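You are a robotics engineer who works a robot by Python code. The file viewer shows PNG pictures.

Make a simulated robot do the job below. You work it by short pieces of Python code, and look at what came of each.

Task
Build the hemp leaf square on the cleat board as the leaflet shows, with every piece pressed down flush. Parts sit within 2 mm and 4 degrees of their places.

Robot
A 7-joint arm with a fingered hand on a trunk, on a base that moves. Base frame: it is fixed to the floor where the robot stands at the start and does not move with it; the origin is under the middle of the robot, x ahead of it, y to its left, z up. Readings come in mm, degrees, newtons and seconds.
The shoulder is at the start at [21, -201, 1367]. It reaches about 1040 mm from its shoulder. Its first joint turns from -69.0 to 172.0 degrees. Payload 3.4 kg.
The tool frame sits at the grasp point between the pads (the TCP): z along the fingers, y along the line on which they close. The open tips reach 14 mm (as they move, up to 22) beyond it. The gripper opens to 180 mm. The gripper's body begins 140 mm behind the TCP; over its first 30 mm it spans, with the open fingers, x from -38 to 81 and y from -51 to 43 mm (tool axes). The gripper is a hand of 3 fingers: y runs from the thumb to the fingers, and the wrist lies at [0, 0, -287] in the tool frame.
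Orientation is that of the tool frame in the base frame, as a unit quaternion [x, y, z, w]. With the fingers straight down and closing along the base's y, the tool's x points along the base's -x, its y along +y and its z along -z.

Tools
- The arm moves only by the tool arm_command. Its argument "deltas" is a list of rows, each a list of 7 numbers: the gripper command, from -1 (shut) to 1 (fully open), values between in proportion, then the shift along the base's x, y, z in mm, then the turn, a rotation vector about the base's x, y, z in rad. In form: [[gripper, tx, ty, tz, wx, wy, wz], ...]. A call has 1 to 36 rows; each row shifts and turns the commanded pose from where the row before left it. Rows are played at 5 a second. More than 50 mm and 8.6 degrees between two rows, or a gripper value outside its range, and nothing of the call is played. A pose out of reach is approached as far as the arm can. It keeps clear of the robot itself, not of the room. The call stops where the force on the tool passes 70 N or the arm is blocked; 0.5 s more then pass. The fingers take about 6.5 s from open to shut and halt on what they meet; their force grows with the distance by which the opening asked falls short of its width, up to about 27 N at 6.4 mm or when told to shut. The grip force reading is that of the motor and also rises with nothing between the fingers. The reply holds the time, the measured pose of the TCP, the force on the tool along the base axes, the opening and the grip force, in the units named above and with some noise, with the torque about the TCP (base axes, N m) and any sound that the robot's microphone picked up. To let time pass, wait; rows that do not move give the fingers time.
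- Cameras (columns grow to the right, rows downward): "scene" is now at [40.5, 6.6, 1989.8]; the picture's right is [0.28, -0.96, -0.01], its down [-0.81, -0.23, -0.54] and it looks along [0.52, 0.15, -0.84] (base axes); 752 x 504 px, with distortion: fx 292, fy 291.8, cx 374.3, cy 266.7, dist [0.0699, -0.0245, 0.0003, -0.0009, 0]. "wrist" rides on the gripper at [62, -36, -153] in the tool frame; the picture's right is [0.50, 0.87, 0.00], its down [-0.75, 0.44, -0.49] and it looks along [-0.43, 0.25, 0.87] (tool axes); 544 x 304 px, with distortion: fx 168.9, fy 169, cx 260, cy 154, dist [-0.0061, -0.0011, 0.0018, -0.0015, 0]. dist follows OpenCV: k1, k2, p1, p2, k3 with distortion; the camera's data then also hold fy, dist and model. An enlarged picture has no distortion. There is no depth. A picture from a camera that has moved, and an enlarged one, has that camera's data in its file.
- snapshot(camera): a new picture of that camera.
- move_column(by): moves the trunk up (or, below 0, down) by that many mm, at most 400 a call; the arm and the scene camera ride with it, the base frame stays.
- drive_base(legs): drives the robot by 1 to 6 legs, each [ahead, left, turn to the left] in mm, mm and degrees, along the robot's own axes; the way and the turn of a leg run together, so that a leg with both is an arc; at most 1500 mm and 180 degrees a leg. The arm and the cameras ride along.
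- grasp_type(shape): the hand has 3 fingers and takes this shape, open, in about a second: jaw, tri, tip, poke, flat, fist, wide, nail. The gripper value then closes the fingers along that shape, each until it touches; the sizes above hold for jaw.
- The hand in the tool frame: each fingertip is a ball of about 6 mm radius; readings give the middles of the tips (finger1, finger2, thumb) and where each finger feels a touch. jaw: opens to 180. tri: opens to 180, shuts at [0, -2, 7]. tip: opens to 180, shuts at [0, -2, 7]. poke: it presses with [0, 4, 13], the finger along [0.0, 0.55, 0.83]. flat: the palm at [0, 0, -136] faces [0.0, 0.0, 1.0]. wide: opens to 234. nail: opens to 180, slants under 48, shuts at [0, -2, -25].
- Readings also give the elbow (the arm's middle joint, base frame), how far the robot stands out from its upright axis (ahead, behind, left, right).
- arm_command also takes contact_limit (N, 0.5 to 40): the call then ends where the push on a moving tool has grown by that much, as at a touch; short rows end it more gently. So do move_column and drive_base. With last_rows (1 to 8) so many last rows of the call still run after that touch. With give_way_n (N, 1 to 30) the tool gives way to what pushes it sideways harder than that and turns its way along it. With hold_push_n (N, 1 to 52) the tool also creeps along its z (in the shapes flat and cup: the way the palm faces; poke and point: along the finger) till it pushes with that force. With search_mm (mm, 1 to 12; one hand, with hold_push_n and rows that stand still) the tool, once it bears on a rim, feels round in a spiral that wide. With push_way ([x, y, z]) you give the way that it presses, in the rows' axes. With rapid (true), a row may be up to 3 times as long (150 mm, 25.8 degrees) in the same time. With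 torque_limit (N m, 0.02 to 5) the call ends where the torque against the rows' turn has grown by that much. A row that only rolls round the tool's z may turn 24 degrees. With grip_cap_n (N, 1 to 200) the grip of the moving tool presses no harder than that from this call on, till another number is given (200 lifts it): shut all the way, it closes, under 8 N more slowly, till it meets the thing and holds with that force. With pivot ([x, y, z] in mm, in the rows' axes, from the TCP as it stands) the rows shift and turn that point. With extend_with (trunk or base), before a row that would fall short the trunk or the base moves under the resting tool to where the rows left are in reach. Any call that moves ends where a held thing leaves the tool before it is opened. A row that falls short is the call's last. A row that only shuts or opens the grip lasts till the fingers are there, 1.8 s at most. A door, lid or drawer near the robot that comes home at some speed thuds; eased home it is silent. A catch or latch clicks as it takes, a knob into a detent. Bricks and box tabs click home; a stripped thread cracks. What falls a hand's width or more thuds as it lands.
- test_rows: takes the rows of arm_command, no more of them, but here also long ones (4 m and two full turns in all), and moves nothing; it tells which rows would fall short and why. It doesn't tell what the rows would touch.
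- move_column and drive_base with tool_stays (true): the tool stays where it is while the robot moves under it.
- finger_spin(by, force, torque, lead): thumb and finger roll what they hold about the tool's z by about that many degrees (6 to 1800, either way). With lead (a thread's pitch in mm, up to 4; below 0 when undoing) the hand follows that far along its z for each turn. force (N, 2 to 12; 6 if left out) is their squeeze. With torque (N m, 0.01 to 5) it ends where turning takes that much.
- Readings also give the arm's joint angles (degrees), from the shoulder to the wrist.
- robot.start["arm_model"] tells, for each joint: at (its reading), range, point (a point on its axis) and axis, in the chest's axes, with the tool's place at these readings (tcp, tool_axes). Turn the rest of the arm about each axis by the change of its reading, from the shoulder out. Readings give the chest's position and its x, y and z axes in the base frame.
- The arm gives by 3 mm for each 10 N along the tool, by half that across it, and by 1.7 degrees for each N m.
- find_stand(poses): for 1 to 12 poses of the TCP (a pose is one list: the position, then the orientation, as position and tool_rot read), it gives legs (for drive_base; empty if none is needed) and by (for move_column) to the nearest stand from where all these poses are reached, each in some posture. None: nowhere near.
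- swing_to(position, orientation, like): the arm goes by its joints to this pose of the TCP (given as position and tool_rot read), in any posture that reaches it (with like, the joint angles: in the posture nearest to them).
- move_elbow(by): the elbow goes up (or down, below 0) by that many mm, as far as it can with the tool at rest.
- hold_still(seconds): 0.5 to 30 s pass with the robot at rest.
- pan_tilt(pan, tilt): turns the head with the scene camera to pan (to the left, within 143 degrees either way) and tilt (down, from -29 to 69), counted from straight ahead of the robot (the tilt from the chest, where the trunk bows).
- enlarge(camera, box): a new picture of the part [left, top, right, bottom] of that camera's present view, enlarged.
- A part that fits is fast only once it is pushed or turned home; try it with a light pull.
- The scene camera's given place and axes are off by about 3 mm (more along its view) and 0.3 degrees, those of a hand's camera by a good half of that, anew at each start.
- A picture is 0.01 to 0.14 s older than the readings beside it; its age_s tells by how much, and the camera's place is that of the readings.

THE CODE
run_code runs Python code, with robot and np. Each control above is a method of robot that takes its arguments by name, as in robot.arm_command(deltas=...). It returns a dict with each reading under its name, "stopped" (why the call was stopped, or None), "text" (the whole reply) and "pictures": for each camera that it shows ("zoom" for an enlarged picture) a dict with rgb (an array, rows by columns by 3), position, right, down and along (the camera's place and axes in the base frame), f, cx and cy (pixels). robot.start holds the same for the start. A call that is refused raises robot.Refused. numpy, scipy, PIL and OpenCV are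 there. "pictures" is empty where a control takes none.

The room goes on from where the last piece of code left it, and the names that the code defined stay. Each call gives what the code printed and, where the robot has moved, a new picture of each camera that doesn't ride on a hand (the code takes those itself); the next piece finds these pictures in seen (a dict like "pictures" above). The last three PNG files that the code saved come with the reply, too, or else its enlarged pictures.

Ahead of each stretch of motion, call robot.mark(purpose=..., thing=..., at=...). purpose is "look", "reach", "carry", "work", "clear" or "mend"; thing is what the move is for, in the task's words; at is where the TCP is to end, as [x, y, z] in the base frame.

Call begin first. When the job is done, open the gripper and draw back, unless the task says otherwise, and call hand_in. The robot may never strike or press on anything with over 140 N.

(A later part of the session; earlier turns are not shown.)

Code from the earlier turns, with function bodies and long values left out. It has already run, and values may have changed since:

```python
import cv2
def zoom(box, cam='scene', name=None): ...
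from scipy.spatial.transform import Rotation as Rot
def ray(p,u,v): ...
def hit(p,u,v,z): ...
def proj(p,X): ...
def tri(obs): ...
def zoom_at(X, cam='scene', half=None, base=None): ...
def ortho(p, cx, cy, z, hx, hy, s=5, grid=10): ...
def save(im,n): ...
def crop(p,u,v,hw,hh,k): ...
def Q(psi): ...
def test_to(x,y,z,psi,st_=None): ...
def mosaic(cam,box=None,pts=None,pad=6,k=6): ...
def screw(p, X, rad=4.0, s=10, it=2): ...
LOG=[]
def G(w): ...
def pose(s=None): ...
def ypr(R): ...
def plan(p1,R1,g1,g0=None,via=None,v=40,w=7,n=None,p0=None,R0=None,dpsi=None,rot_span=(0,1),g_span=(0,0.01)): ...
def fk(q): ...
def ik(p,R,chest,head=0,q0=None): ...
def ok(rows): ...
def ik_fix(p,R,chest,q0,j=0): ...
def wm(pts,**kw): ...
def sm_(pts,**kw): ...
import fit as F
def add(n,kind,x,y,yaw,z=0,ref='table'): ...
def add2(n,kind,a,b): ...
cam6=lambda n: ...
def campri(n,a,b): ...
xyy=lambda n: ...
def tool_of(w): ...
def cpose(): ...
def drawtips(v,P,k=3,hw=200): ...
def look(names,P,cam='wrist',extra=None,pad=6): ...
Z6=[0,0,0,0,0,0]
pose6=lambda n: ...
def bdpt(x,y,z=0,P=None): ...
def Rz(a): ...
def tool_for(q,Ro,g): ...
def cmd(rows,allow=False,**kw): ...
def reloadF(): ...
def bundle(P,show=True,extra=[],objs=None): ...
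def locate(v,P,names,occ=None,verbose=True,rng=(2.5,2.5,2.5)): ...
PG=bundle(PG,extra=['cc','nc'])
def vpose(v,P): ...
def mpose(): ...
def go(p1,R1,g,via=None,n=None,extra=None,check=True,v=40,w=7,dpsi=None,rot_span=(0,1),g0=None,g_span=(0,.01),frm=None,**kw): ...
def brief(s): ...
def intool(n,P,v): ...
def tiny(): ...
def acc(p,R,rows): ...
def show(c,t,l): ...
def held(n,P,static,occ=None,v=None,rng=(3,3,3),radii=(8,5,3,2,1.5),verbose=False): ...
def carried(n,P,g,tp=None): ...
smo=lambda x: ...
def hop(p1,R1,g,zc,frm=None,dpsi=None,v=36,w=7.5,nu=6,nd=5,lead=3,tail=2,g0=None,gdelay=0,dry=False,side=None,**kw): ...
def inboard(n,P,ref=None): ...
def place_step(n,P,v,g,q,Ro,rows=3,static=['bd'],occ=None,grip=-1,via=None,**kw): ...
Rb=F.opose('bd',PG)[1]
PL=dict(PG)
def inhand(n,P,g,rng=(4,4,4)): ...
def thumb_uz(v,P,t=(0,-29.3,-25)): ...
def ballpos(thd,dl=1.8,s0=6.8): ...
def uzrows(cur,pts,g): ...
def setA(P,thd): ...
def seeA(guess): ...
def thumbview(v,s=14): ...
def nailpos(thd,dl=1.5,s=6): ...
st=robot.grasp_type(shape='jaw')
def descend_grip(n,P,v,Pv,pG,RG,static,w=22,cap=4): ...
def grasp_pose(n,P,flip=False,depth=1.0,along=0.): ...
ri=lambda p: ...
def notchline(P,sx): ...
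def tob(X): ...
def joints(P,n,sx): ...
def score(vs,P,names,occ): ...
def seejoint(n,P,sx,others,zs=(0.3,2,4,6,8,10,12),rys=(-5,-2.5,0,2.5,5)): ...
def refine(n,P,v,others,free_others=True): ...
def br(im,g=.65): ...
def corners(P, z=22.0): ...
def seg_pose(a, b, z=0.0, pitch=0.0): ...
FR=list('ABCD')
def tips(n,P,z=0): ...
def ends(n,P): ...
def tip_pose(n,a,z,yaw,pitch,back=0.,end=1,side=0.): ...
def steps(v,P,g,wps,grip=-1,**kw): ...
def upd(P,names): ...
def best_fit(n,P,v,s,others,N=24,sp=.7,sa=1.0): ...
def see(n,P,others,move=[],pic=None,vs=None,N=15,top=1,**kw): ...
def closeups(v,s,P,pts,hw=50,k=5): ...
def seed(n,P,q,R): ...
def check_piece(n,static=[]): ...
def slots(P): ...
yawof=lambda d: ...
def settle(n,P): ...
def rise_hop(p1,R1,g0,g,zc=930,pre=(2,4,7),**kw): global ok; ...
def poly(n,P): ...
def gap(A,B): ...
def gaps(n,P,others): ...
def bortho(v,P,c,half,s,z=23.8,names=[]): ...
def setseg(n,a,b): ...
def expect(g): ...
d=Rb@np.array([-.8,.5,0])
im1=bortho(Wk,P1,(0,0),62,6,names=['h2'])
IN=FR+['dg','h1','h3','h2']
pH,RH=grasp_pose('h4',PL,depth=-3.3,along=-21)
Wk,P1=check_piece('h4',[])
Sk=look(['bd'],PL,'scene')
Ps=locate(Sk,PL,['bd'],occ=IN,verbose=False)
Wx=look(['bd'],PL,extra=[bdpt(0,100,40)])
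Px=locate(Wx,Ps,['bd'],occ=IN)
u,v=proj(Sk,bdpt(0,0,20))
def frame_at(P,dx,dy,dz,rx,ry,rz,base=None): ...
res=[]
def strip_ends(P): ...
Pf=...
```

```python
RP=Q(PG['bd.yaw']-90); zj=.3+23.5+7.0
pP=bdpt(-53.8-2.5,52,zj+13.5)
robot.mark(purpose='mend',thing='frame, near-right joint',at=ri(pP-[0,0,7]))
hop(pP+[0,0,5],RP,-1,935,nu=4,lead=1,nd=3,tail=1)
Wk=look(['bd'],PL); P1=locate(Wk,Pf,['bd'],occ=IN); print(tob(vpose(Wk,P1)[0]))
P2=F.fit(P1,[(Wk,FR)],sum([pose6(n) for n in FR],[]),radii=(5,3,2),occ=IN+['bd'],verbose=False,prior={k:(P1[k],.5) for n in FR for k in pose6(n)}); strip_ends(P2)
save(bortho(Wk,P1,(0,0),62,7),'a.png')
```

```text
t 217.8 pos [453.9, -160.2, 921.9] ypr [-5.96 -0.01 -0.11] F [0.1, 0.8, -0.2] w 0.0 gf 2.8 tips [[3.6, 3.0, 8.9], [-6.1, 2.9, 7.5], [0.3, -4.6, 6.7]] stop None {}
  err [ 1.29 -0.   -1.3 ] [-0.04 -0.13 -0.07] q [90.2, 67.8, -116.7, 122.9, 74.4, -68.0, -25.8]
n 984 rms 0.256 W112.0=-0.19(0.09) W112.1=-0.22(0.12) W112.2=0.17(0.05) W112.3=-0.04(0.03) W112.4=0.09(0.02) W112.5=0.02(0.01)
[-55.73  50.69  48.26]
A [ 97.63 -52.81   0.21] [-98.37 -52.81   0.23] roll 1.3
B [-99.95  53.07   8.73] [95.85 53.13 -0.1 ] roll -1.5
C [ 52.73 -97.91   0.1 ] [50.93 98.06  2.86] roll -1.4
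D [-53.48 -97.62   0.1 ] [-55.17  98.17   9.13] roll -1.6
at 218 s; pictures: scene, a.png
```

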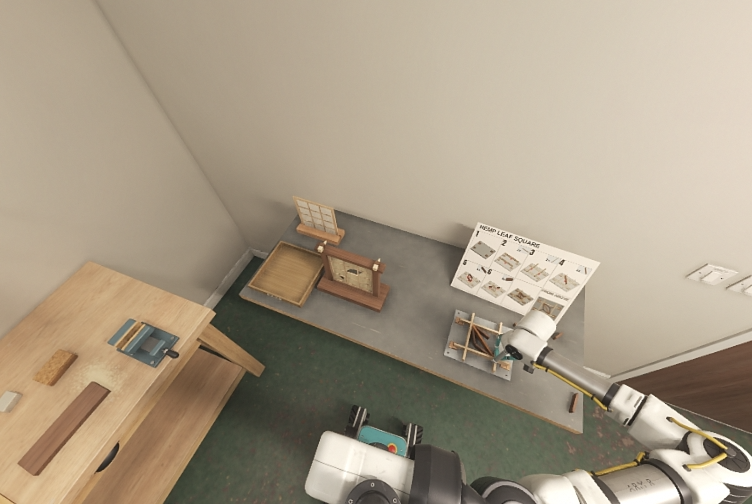

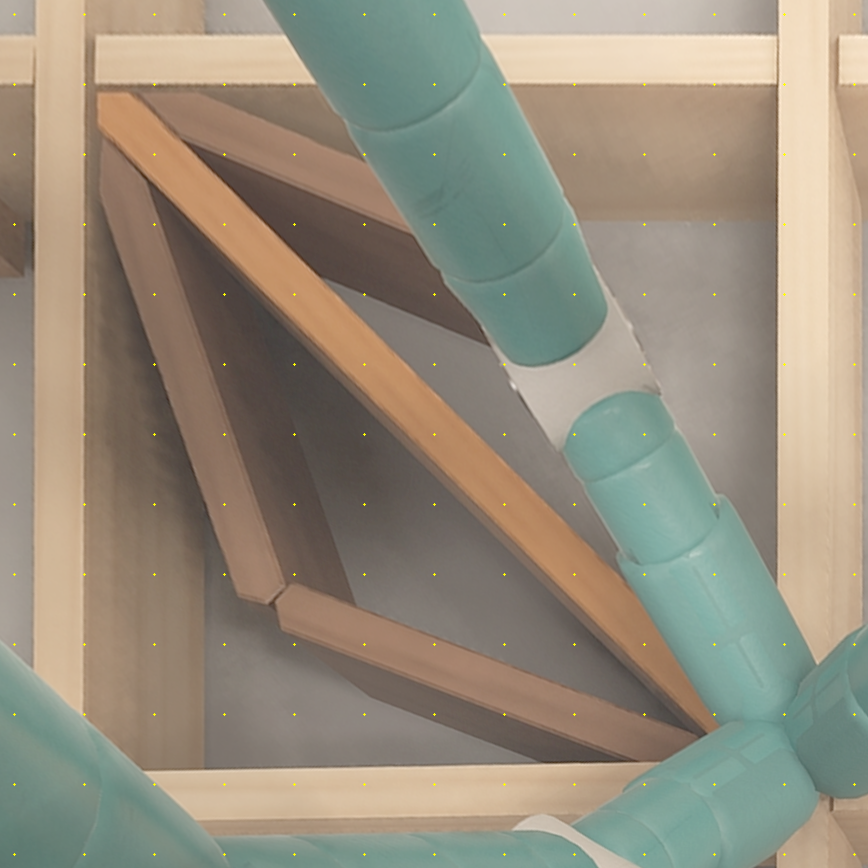

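```python
def brows(ds,g=-1): return [[g,*(Rb@np.array(d,float)),0,0,0] for d in ds]
cmd(brows([(-1.8,1.6,-2.5),(0,0,-2),(0,0,-1),(.9,0,-.3),(1,0,-.8),(1,0,-1),(0,0,-1.5),(0,0,0),(0,0,0)]),contact_limit=10,allow=True)
def seeframe(starts):
    v=look(['bd'],PL); s=look(['bd'],PL,'scene'); res=[]
    for P in starts:
        P=locate(s,locate(v,P,['bd'],occ=IN,verbose=False),['bd'],occ=IN,verbose=False)
        P=F.fit(P,[(v,FR),(s,FR)],sum([pose6(n) for n in FR],[]),radii=(10,6,3,2,1.5),occ=IN+['bd'],verbose=False,prior={k:(P[k],1) for n in FR for k in pose6(n)})
        res.append((score([v,s],P,FR,IN+['bd']),P))
    print([round(float(r[0]),3) for r in res]); P=max(res,key=lambda x:x[0])[1]; strip_ends(P); print('tcp',tob(vpose(v,P)[0])); return v,s,P
def blend(Pa,Pb,f):
    P=dict(Pb)
    for n in FR:
        for k in pose6(n): P[k]=Pa[k]+f*((Pb[k]-Pa[k]+180)%360-180)
    return P
Wk,Sk,P1=seeframe([blend(PL,P2,f) for f in (0,.3,.6,.8,1)]); save(bortho(Wk,P1,(0,0),62,5),'a.png')
```

```text
t 219.8 pos [451.6, -159.6, 913.0] ypr [-5.96 -0.01 -0.11] F [-0.05, -0.07, 0.14] w 0.0 gf 3.1 tips [[4.2, 3.4, 6.9], [-6.1, 2.9, 7.5], [0.3, -4.6, 6.7]] stop None {}
[1.583, 1.584, 1.583, 1.576, 1.491]
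A [ 97.95 -53.26   0.14] [-98.05 -53.22  -0.13] roll -0.1
B [-98.05  53.11   0.09] [97.95 53.16  0.54] roll 0.1
C [ 52.83 -97.99   0.03] [53.11 98.01 -0.04] roll -0.1
D [-53.26 -97.9    0.1 ] [-53.07  98.1   -0.04] roll 0.0
tcp [-55.08  51.71  39.17]
at 220 s; pictures: scene, a.png
```

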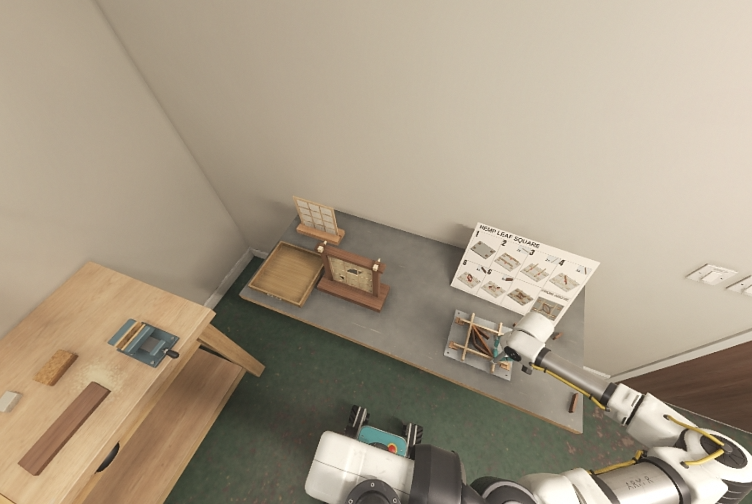

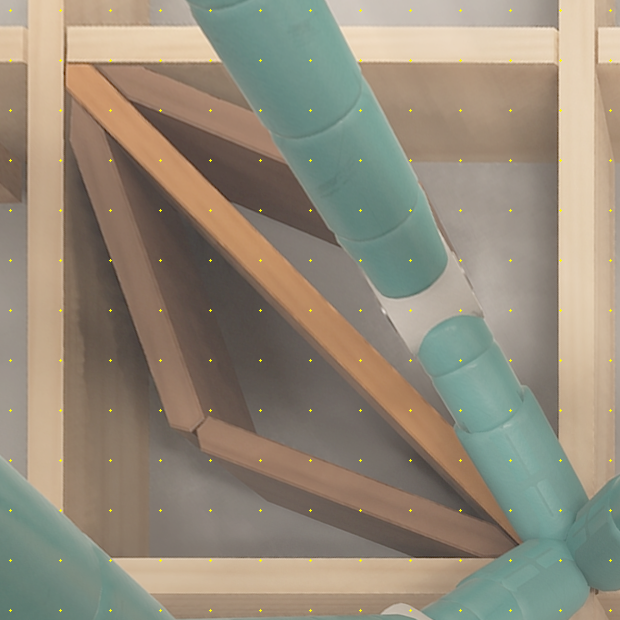

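```python
upd(P1,FR)
for n in FR: settle(n,P1)
cs=corners(PL); setseg('dg',cs[1,-1],cs[-1,1]); setseg('h1',(-43.6,49.3),(23.2,24.0)); setseg('h3',(48.4,-43.3),(24,24.2)); setseg('h2',(43.8,-49.2),(-22.3,-21.8))
pH,RH=grasp_pose('h4',PL,depth=-3.5,along=-23)
robot.mark(purpose='reach',thing='fourth hinge piece',at=ri(pH))
hop(pH+[0,0,17],RH,G(26),930,nu=4,lead=2,nd=3,tail=1,g0=-1,gdelay=3)
Wk,P1=check_piece('h4',[])
SL=slots(PL); a=SL['2']['N']; yw_=yawof(a-SL['2']['I'])
gH=expect(descend_grip('h4',PL,Wk,P1,pH,RH,[]))
robot.mark(purpose='carry',thing='fourth hinge piece',at=ri(tool_for(*tip_pose('h4',a,0,yw_,0),gH)[0]))
pT,RT=tool_for(*tip_pose('h4',a,30,yw_-7.5,0,5,side=-1.2),gH); print(ypr(RT))
```

```text
t 223.3 pos [370.9, -412.3, 909.0] ypr [-17.02  -0.02  -0.11] F [-0.1, -1.2, 0.7] w 26.1 gf 0.1 tips [[16.8, 9.9, 6.5], [-16.7, 10.0, 6.5], [0.2, -20.0, 7.6]] stop None {}
  err [1.96 0.35 2.44] [-0.07 -0.12  0.02] q [87.0, 92.5, -113.5, 109.9, 79.8, -64.9, -53.4]
n 385 rms 0.107 h4.x=389.36(0.35) h4.y=-423.05(0.12) h4.yaw=-16.79(0.08) tmpL=71.98(0.73) tmpa=8.55(0.86) tmpb=1.94(0.12) tmpdb=0.43(0.06)
h4 top centre in tool [-20.86  -5.03  24.42] axis [-57.3    0.07   0.18] up [ -0.18  -0.07 -57.3 ]
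t 224.4 pos [365.2, -413.9, 885.3] ypr [-16.91  -0.11   0.02] F [0.2, 1.0, 0.0] w 23.2 gf 0.1 tips [[15.4, 8.4, 6.7], [-14.4, 9.1, 6.5], [-0.2, -17.4, 7.1]] stop None {}
  err [-2.36 -0.56 -3.52] [-0.11 -0.01  0.05] q [84.8, 91.5, -114.9, 108.8, 79.0, -61.5, -52.9]
h4 top centre in tool [-24.95  -3.5    2.  ] axis [-57.3    0.17   0.07] up [ -0.07  -0.09 -57.3 ]
  residual [ 1.98 -0.16  1.53]
t 225.8 pos [368.4, -412.6, 888.1] ypr [-16.91  -0.13  -0.1 ] F [-0.2, -0.21, -0.02] w 7.9 gf 3.6 tips [[5.0, 5.5, 6.4], [-7.3, 6.2, 5.5], [0.8, -9.6, 7.3]] stop None {'touch': [[5.0, 0.6, 7.1], [-7.5, 0.9, 6.2], [-0.4, -6.0, 6.8]]}
[-171.05    1.98    0.31]
at 226 s; pictures: scene, a.png
```

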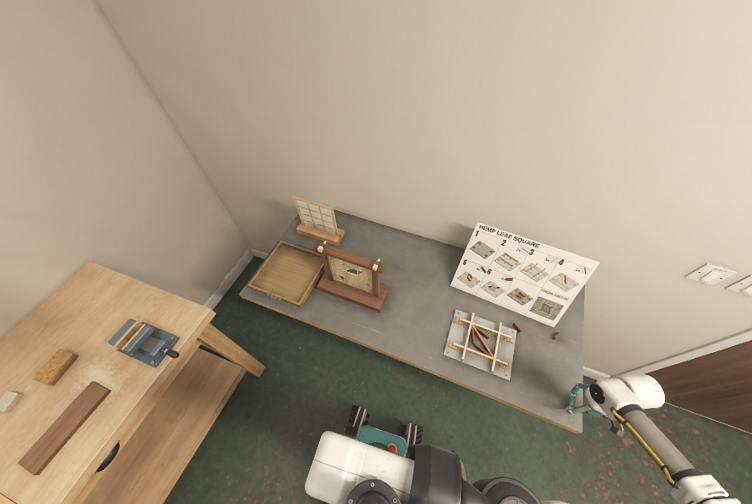

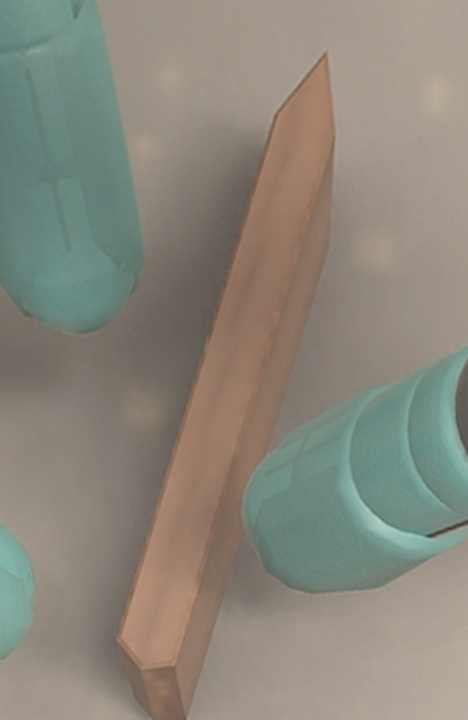

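```python
Wk,P1,gH=inhand('h4',PL,gH,rng=(2.5,2.5,2))
top=gH[0]+gH[1].apply([-23,0,23.5]); print(top); assert top[2]<4.6
pT,RT=tool_for(*tip_pose('h4',a,30,yw_-7.5,0,5,side=-1.2),gH)
hop(pT,RT,-1,945,nu=7,lead=5,nd=3,tail=1,v=30,w=8.2)
Wk,Sk,P1,gH=see('h4',carried('h4',PL,gH),IN,move=FR,sa=2,top=2)
save(bortho(Wk,P1,(0,0),62,7,names=['h1','h3','dg','h2']),'a.png')
```

```text
n 339 rms 0.118 h4.x=391.10(0.17) h4.y=-420.03(0.05) h4.z=-1.41(0.45) h4.yaw=-17.65(0.06) h4.rx=2.08(0.16) h4.ry=0.49(0.15)
h4 top centre in tool [-24.35  -2.28   2.36] axis [-57.29  -0.68   0.58] up [ -0.55  -2.28 -57.25]
[-1.36 -2.01  2.13]
t 233.5 pos [524.1, -145.9, 927.5] ypr [-170.47    2.01    0.74] F [-0.1, 0.1, -0.4] w 7.2 gf 3.8 tips [[6.5, 4.7, 6.2], [-6.2, 5.0, 6.9], [0.0, -11.2, 8.1]] stop None {'touch': [[5.8, 0.7, 6.9], [-7.1, -0.4, 7.7], [0.2, -5.9, 7.6]]}
  err [-0.51 -0.83 -1.52] [-0.14 -0.2  -0.04] q [84.9, 60.1, -105.7, 109.8, 81.8, -70.8, 131.3]
  alt 1.160 h4 bottom tips +x [-45.77  40.02  28.44] -x [-27.53 -29.14  30.35] yaw,pitch,roll [104.77   1.53  -0.32]
1.162 h4 bottom tips +x [-45.74  39.98  28.5 ] -x [-27.5  -29.18  30.47] yaw,pitch,roll [104.78   1.57  -0.34]
h4 top centre in tool [-24.46  -2.89   3.16] axis [-57.26  -0.74   1.86] up [ -1.84  -1.76 -57.24]
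at 233 s; pictures: scene, t.png, a.png
```

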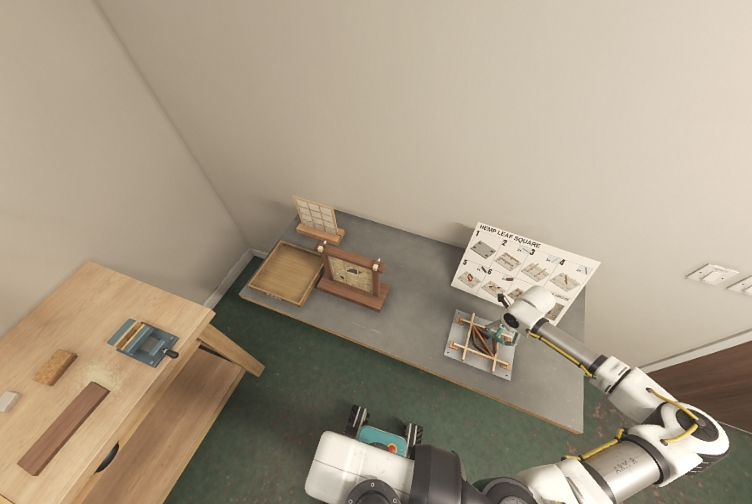

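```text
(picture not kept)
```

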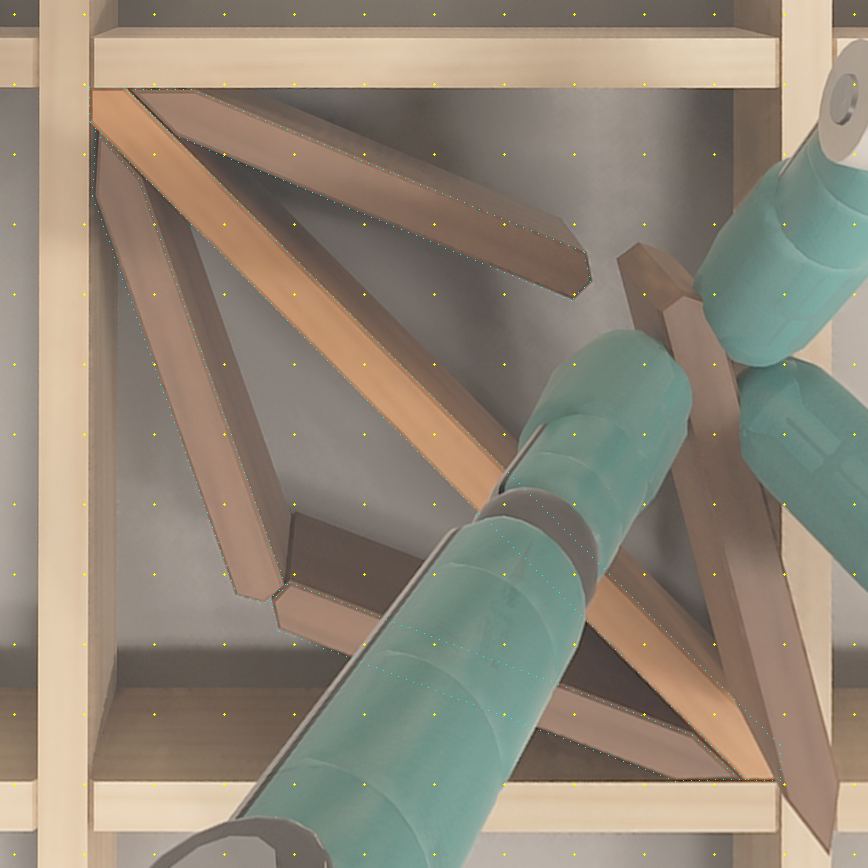

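```python
upd(P1,FR); SL=slots(PL); print(SL['2']); a=SL['2']['N']; yw_=yawof(a-SL['2']['I'])
way=[(27,5,7.5,-1.2),(24,5,7.5,-1.2),(20.5,5,7.5,-1.2),(17,3,6,-.7),(13,1.8,4.5,-.4),(9,1.4,3.6,-.3),(5,1.3,3,-.3),(2.2,1.2,2.7,-.2)]
wps=[tip_pose('h4',a,z,yw_-al_,0,b,side=sd) for z,b,al_,sd in way]
print(gaps('h4',seed('h4',PL,*wps[-1]),IN))
tp=steps(Wk,P1,gH,wps,contact_limit=3,allow=True)
Wk,Sk,P1,gH=see('h4',carried('h4',PL,gH),IN,move=FR,top=2)
save(np.hstack([bortho(Wk,P1,(-22,-22),14,18,names=['h2','h4']),bortho(Wk,P1,(-46,42),14,18,names=['h4','dg','B','D'])]),'a.png')
```

```text
{'F': array([ 44.46, -49.61]), 'N': array([-49.64,  44.76]), 'C': array([-49.73, -49.55]), 'I': array([-22.1 , -21.96])}
{'D': 0.16, 'dg': 0.27, 'h2': 0.34}
t 235.6 pos [519.5, -143.2, 902.9] ypr [-165.52    1.43    2.38] F [1.2, 0.7, -0.1] w 7.2 gf 3.9 tips [[6.5, 4.7, 6.2], [-6.2, 5.0, 6.9], [0.0, -11.2, 8.1]] stop None {'touch': [[5.9, 0.5, 6.7], [-7.3, 0.2, 7.1], [0.1, -6.5, 6.9]]}
  alt 1.272 h4 bottom tips +x [-49.51  45.36   4.41] -x [-25.85 -22.16   3.27] yaw,pitch,roll [109.31  -0.92  -0.24]
1.275 h4 bottom tips +x [-49.6   45.49   4.27] -x [-25.99 -22.04   2.96] yaw,pitch,roll [109.27  -1.05  -0.18]
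h4 top centre in tool [-24.56  -3.04   3.16] axis [-57.28  -1.13   1.  ] up [ -0.96  -1.78 -57.26]
at 236 s; pictures: scene, t.png, a.png
```

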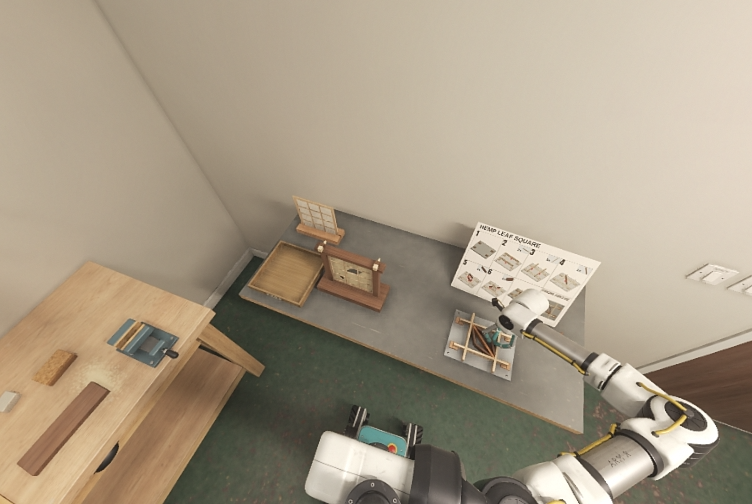

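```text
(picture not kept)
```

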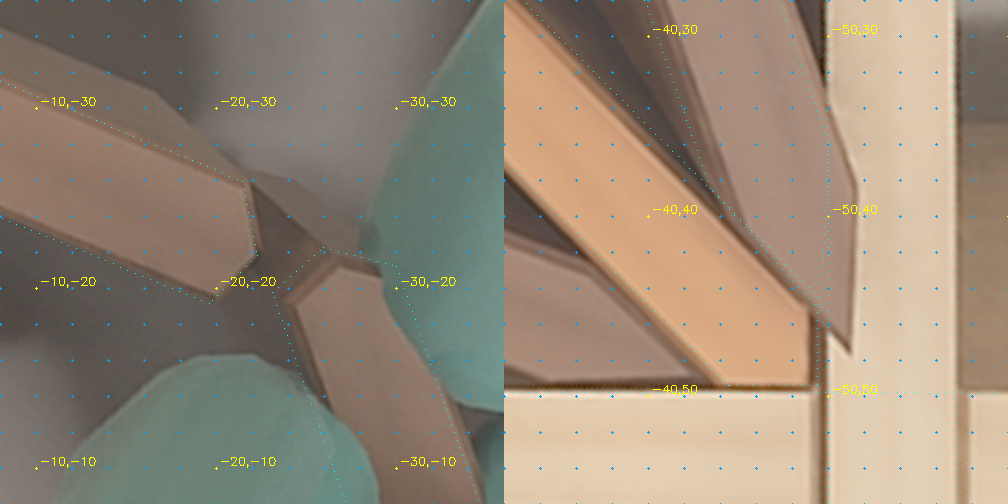

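```python
y2=yawof(a-np.array([-22.7,-21.9]))
tp=steps(Wk,P1,gH,[tip_pose('h4',a,z,y2-al_,p_,b) for z,b,al_,p_ in ((3,.2,2.2,-.6),(2,.3,1.2,-.2),(1.2,.3,.3,0),(.6,.3,0,0))],contact_limit=3,allow=True)
Wk,Sk,P1,gH=see('h4',seed('h4',PL,*tip_pose('h4',a,0.6,y2,0,0.3)),IN,move=FR)
save(np.hstack([bortho(Wk,P1,(-22,-22),14,18,names=['h2','h4']),bortho(Wk,P1,(-46,42),14,18,names=['h4','dg','B','D'])]),'a.png')
```

```text
t 236.8 pos [520.4, -139.3, 899.6] ypr [-162.86    1.32    1.24] F [0.1, -0.2, -0.2] w 7.2 gf 4.0 tips [[6.5, 4.7, 6.2], [-6.2, 5.0, 6.9], [0.0, -11.2, 8.1]] stop None {'touch': [[6.1, 1.1, 7.2], [-6.6, -0.3, 7.0], [-0.1, -6.0, 7.9]]}
1.311 h4 bottom tips +x [-49.37  42.98   0.35] -x [-22.26 -23.23   0.34] yaw,pitch,roll [112.27  -0.     0.4 ]
h4 top centre in tool [-24.66  -2.92   3.25] axis [-57.29  -0.91   0.87] up [ -0.84  -2.06 -57.26]
at 237 s; pictures: scene, t.png, a.png
```

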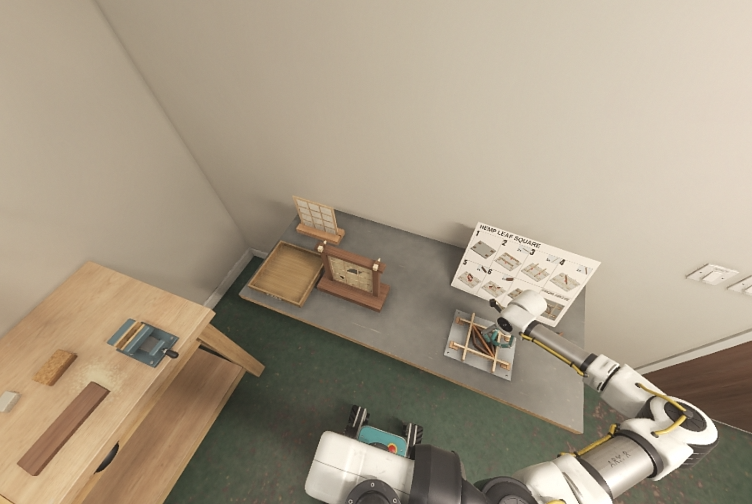

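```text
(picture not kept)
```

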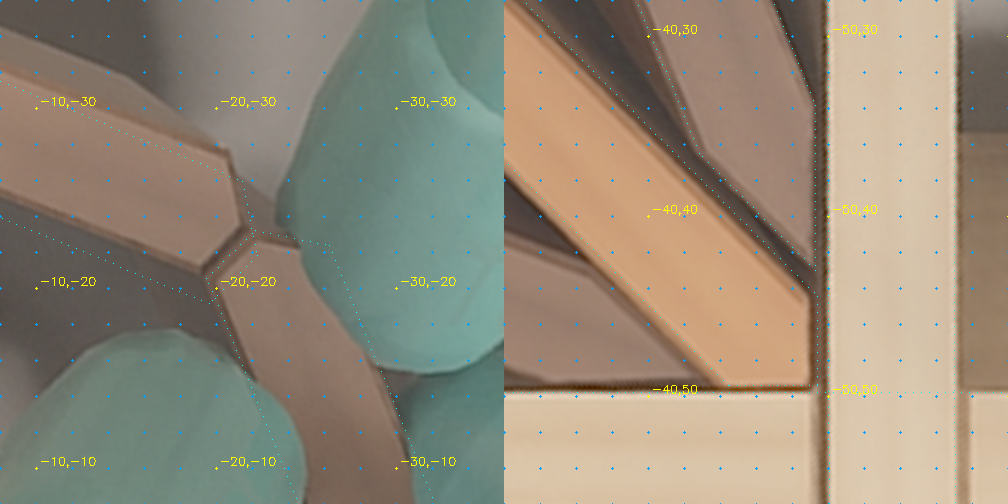

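```python
cmd(brows([(-.4,1.2,0)]))
robot.mark(purpose='clear',thing='fourth hinge piece',at=ri(mpose()[0]+[0,0,30]))
cmd([[G(14.5)]+Z6])
Wk,Sk,P1,gH=see('h4',seed('h4',PL,*tip_pose('h4',a,0.,y2,0,0.6)),IN,move=FR,N=9)
save(np.hstack([bortho(Wk,P1,(-26,-14),22,12,names=['h4']),bortho(Wk,P1,(-46,42),22,12,names=['h4','dg','B','D'])]),'a.png')
```

```text
t 237.4 pos [520.3, -141.1, 901.3] ypr [-162.75    1.43    1.26] F [0.2, 0.5, -0.3] w 7.2 gf 4.3 tips [[6.5, 4.7, 6.2], [-6.2, 5.0, 6.9], [0.0, -11.2, 8.1]] stop None {'touch': [[5.7, 0.3, 7.3], [-7.5, 0.1, 6.7], [0.0, -6.8, 6.7]]}
t 238.4 pos [520.4, -141.2, 901.4] ypr [-162.75    1.43    1.26] F [-0.08, 0.06, 0.12] w 14.1 gf 0.0 tips [[8.8, 7.3, 5.8], [-10.2, 5.8, 5.5], [-0.2, -13.9, 7.9]] stop None {}
1.294 h4 bottom tips +x [-49.37  43.4   -0.02] -x [-21.81 -22.63   0.14] yaw,pitch,roll [112.66   0.12  -0.07]
h4 top centre in tool [-24.07  -3.52   4.18] axis [-57.29  -0.56   0.96] up [ -0.94  -1.6  -57.27]
at 238 s; pictures: scene, t.png, a.png
```

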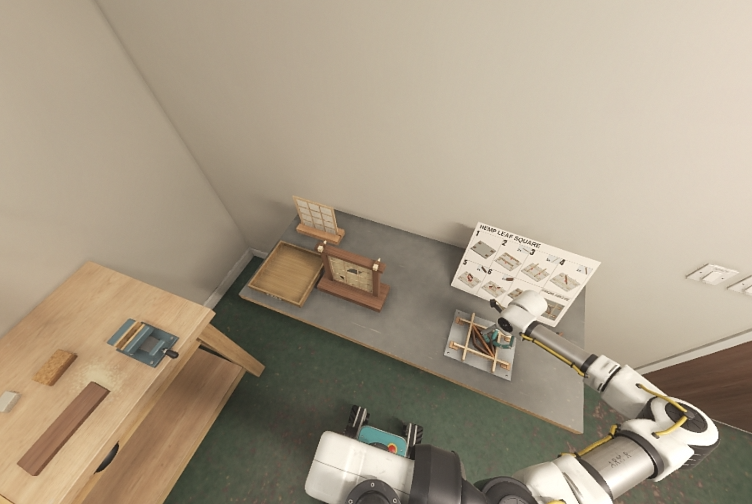

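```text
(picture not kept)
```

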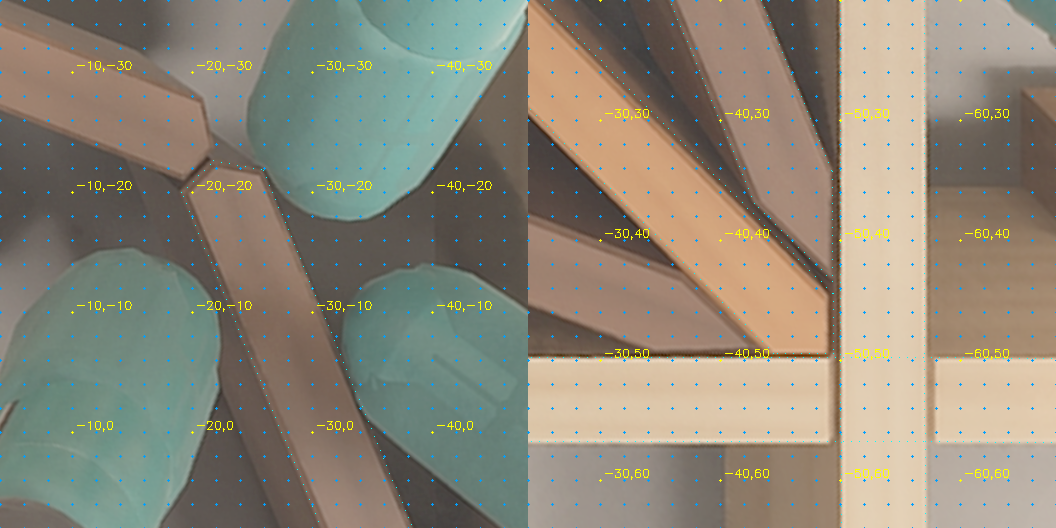

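```python
upd(P1,FR); settle('h4',P1); setseg('h2',(44.3,-49.3),(-21.6,-23.5)); IN=FR+['dg','h1','h3','h2','h4']
pK,RK=grasp_pose('k1',PL,flip=True,depth=-3.3); print(pK,ypr(RK))
robot.mark(purpose='reach',thing='first key piece',at=ri(pK))
rise_hop(pK+[0,0,17],RK,G(14.5),G(26),zc=925,pre=(2,4,6),g0=None) if False else None
def rise_hop(p1,R1,g0,g,zc=930,pre=(2,4,6,5)):
    import io,contextlib
    global ok
    p0,R0=mpose(); rows=[[g0,0,0,z,0,0,0] for z in pre]; p0=p0+[0,0,sum(pre)]
    ok0=ok; ok=lambda r:True
    try:
        with contextlib.redirect_stdout(io.StringIO()): rows+=hop(p1,R1,g,zc,frm=(p0,R0),dry=True,nu=2,lead=1,nd=3,tail=1,g0=g0,gdelay=3)
    finally: ok=ok0
    if not ok(rows): raise RuntimeError('out of reach')
    cmd(rows); p,R=mpose(); print('  err',p-p1,'q',st['joint angles'])
rise_hop(pK+[0,0,17],RK,G(14.5),G(26),zc=927)
Wk,P1=check_piece('k1',['bd'])
Sk=look(['bd'],PL,'scene'); Ps=locate(Sk,PL,['bd'],occ=IN,verbose=False); save(np.hstack([bortho(Wk,P1,(0,0),62,6,names=['h1','h3','h2','h4']),bortho(Sk,Ps,(0,0),62,6,names=['h1','h3','h2','h4'])]),'b.png')
```

```text
[ 612.46 -242.43  889.58] [-137.29   -0.     -0.  ]
t 241.5 pos [612.0, -241.6, 905.6] ypr [-137.65    0.      0.  ] F [0.0, 0.4, 0.1] w 27.2 gf 0.0 tips [[16.9, 9.8, 6.4], [-17.4, 9.7, 6.6], [-0.9, -19.6, 7.3]] stop None {}
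  err [ 0.13  1.39 -1.  ] q [83.2, 53.1, -105.7, 83.5, 87.7, -68.5, 78.9]
n 369 rms 0.169 k1.x=609.78(0.16) k1.y=-239.44(0.14) k1.yaw=42.72(0.13) tmpL=38.65(0.42) tmpa=3.54(0.15) tmpb=2.21(0.68) tmpdb=0.14(0.39)
k1 top centre in tool [-1.5  -2.33 20.18] axis [57.3  -0.29  0.08] up [  0.08  -0.12 -57.3 ]
at 241 s; pictures: scene, a.png, b.png
```

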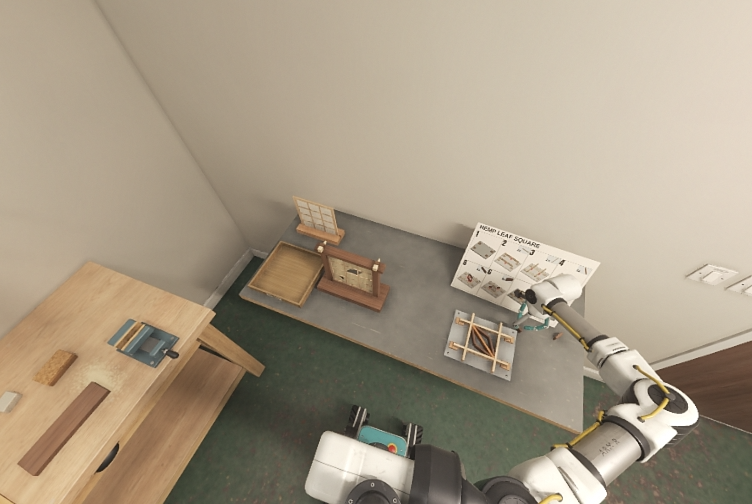

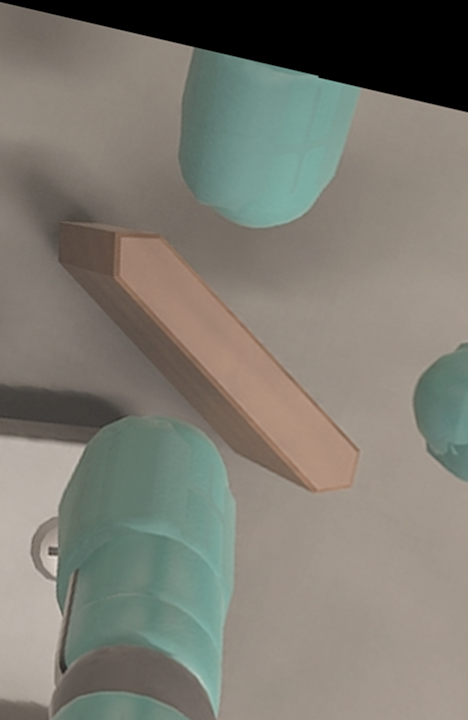

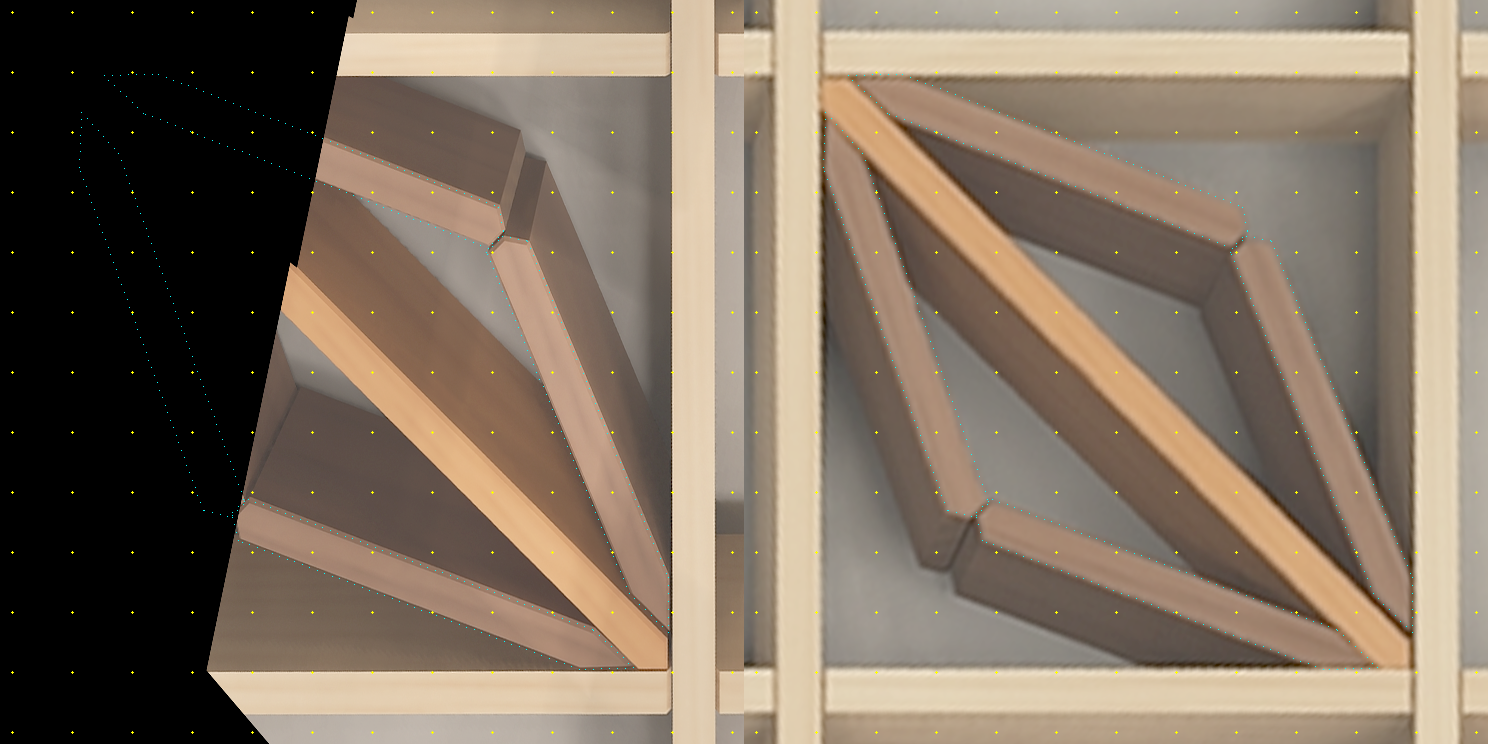

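```python
SL=slots(PL); I1,C1=SL['1']['I'],SL['1']['C']; yk=yawof(C1-I1); print(SL['1'],yk)
gK=expect(descend_grip('k1',PL,Wk,P1,pK,RK,['bd']))
robot.mark(purpose='carry',thing='first key piece',at=ri(tool_for(*tip_pose('k1',C1,10,yk,0),gK)[0]))
Wk,P1,gK=inhand('k1',PL,gK,rng=(2.5,2.5,2))
top=gK[0]+gK[1].apply([0,0,23.5]); assert top[2]<4.6
pT,RT=tool_for(*tip_pose('k1',I1,28,yk,-7,5,end=-1),gK); print(ypr(RT))
hop(pT,RT,-1,945,nu=7,lead=5,nd=3,tail=1,v=30,w=8)
Wk,Sk,P1,gK=see('k1',carried('k1',PL,gK),IN,move=FR,sa=2,top=2,pic=1.5)
save(bortho(Wk,P1,(34,34),24,14,names=['h1','h3']),'b.png')
```

```text
{'F': array([ 49.54, -44.72]), 'N': array([-45.11,  49.81]), 'C': array([49.33, 49.69]), 'I': array([21.76, 22.09])} 45.02553474212347
t 242.5 pos [611.5, -243.7, 888.9] ypr [-137.18   -0.51    0.05] F [-0.2, 0.6, -0.5] w 20.6 gf 0.0 tips [[14.5, 9.1, 7.4], [-15.0, 7.2, 8.1], [0.3, -16.6, 6.9]] stop None {}
  err [-0.02 -0.56 -0.37] [-0.44 -0.    0.14] q [81.5, 52.3, -105.8, 82.0, 86.8, -67.1, 78.1]
k1 top centre in tool [ 0.63 -4.93  3.2 ] axis [57.3   0.19 -0.19] up [ -0.19   0.31 -57.3 ]
  residual [-0.18  1.08  0.07]
t 244.0 pos [609.7, -243.4, 889.0] ypr [-137.18   -0.51    0.05] F [-0.06, 0.0, 0.01] w 5.1 gf 4.1 tips [[5.1, 3.6, 6.9], [-5.4, 4.4, 5.9], [-0.1, -10.6, 7.0]] stop None {'touch': [[2.9, 2.0, 6.9], [-2.5, 2.3, 6.9], [0.5, -6.7, 6.9]]}
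n 291 rms 0.195 k1.x=610.16(0.12) k1.y=-238.85(0.32) k1.z=0.83(0.77) k1.yaw=43.18(0.15) k1.rx=-0.71(0.24) k1.ry=-1.32(0.38)
k1 top centre in tool [ 0.84 -3.61  0.59] axis [57.28 -0.3  -1.64] up [ -1.64  -0.42 -57.28]
[-51.21   3.89   3.72]
t 249.1 pos [481.1, -69.4, 929.7] ypr [-51.03   3.98   4.07] F [-0.6, 0.8, 0.5] w 5.0 gf 3.6 tips [[5.1, 3.6, 6.9], [-5.4, 4.4, 5.9], [0.1, -11.6, 7.8]] stop None {'touch': [[3.1, 1.8, 7.2], [-2.8, 1.2, 7.0], [-0.2, -6.7, 6.7]]}
  err [ 0.46 -0.92  1.07] [0.11 0.35 0.23] q [86.2, 56.2, -108.6, 117.1, 83.1, -70.3, 22.3]
  alt 0.975 k1 bottom tips +x [51.95 51.84 33.83] -x [24.94 24.72 28.45] yaw,pitch,roll [45.11 -8.   -0.7 ]
0.979 k1 bottom tips +x [51.96 51.8  33.61] -x [24.94 24.69 28.19] yaw,pitch,roll [45.09 -8.05 -0.68]
k1 top centre in tool [ 0.67 -3.69  1.22] axis [57.25 -0.22 -2.41] up [ -2.41  -1.33 -57.23]
at 249 s; pictures: scene, a.png, b.png
```

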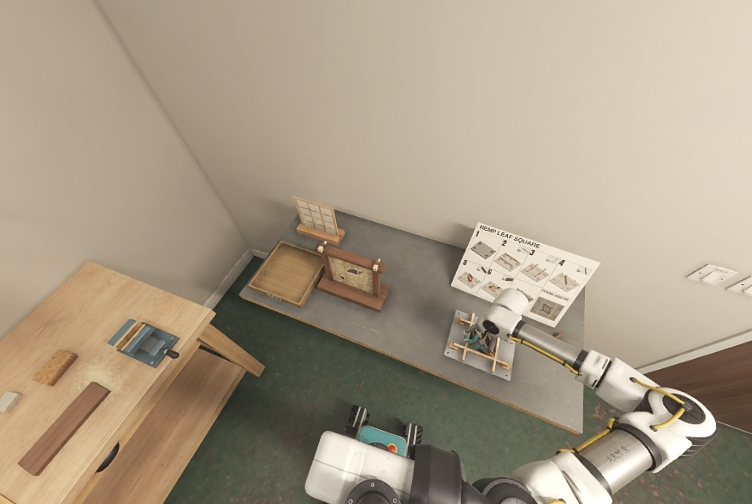

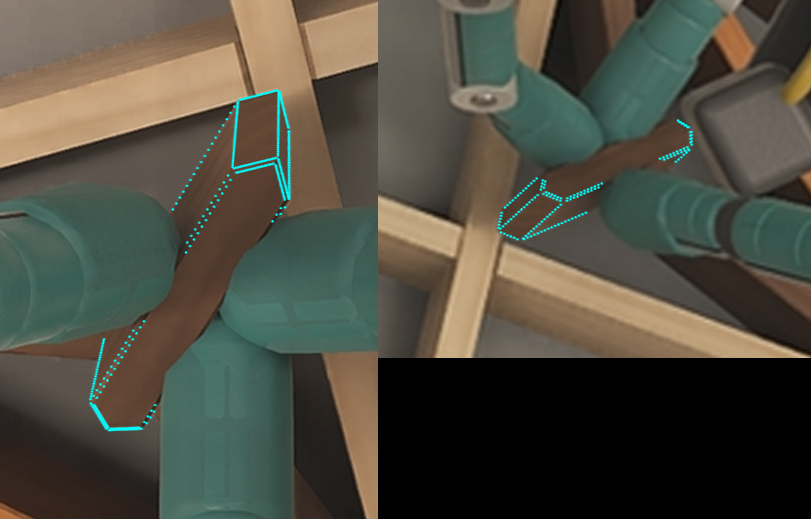

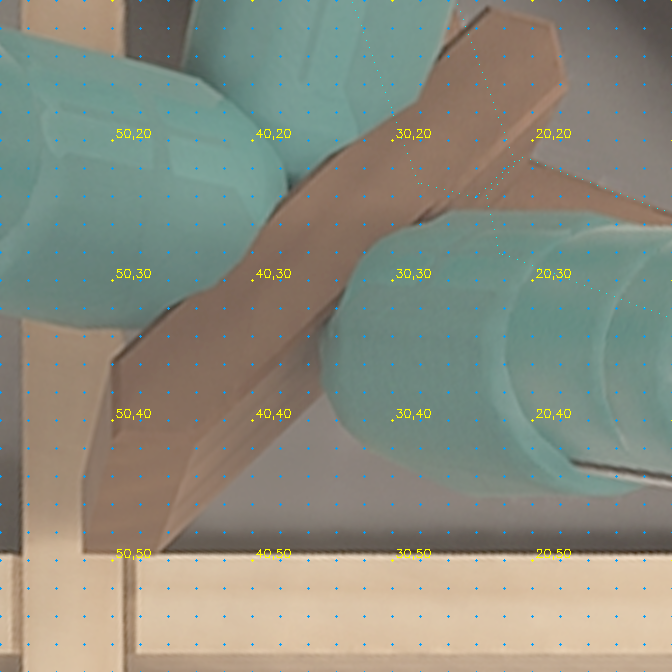

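```python
upd(P1,FR); SL=slots(PL); I1,C1=SL['1']['I'],SL['1']['C']; yk=yawof(C1-I1)
tp=steps(Wk,P1,gK,[tip_pose('k1',I1,z,yk,-8,b,end=-1) for z,b in ((25,5),(22,4.8),(20.9,3.6),(20.6,2.2),(20.5,1),(20.5,.2))],contact_limit=3,allow=True)
Wk,Sk,P1,gK=see('k1',carried('k1',PL,gK,tp),IN,move=FR,sa=2,top=3,pic=1.5); print(slots(P1)['1'])
save(np.hstack([bortho(Wk,P1,(0,0),62,6),bortho(Sk,P1,(0,0),62,6)]),'b.png')
```

```text
t 250.7 pos [483.3, -69.4, 920.8] ypr [-51.03   3.51   4.42] F [0.1, 0.9, -0.1] w 5.0 gf 4.1 tips [[5.1, 3.6, 6.9], [-5.4, 4.4, 5.9], [0.1, -11.6, 7.8]] stop None {'touch': [[2.3, 0.8, 6.4], [-3.2, 0.9, 6.8], [-0.8, -6.6, 6.6]]}
  alt 0.920 k1 bottom tips +x [50.3  48.86 25.79] -x [23.24 21.8  20.32] yaw,pitch,roll [45.   -8.15 -0.05]
  alt 0.887 k1 bottom tips +x [50.32 48.96 26.27] -x [23.52 21.94 19.51] yaw,pitch,roll [ 45.23 -10.07   0.  ]
0.926 k1 bottom tips +x [50.3  48.84 25.7 ] -x [23.24 21.79 20.23] yaw,pitch,roll [44.99 -8.14 -0.05]
k1 top centre in tool [ 0.76 -3.74  0.96] axis [57.24 -0.22 -2.66] up [ -2.66  -1.37 -57.22]
{'F': array([ 49.54, -44.77]), 'N': array([-45.1 ,  49.66]), 'C': array([49.33, 49.6 ]), 'I': array([21.76, 21.98])}
at 251 s; pictures: scene, a.png, b.png
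```

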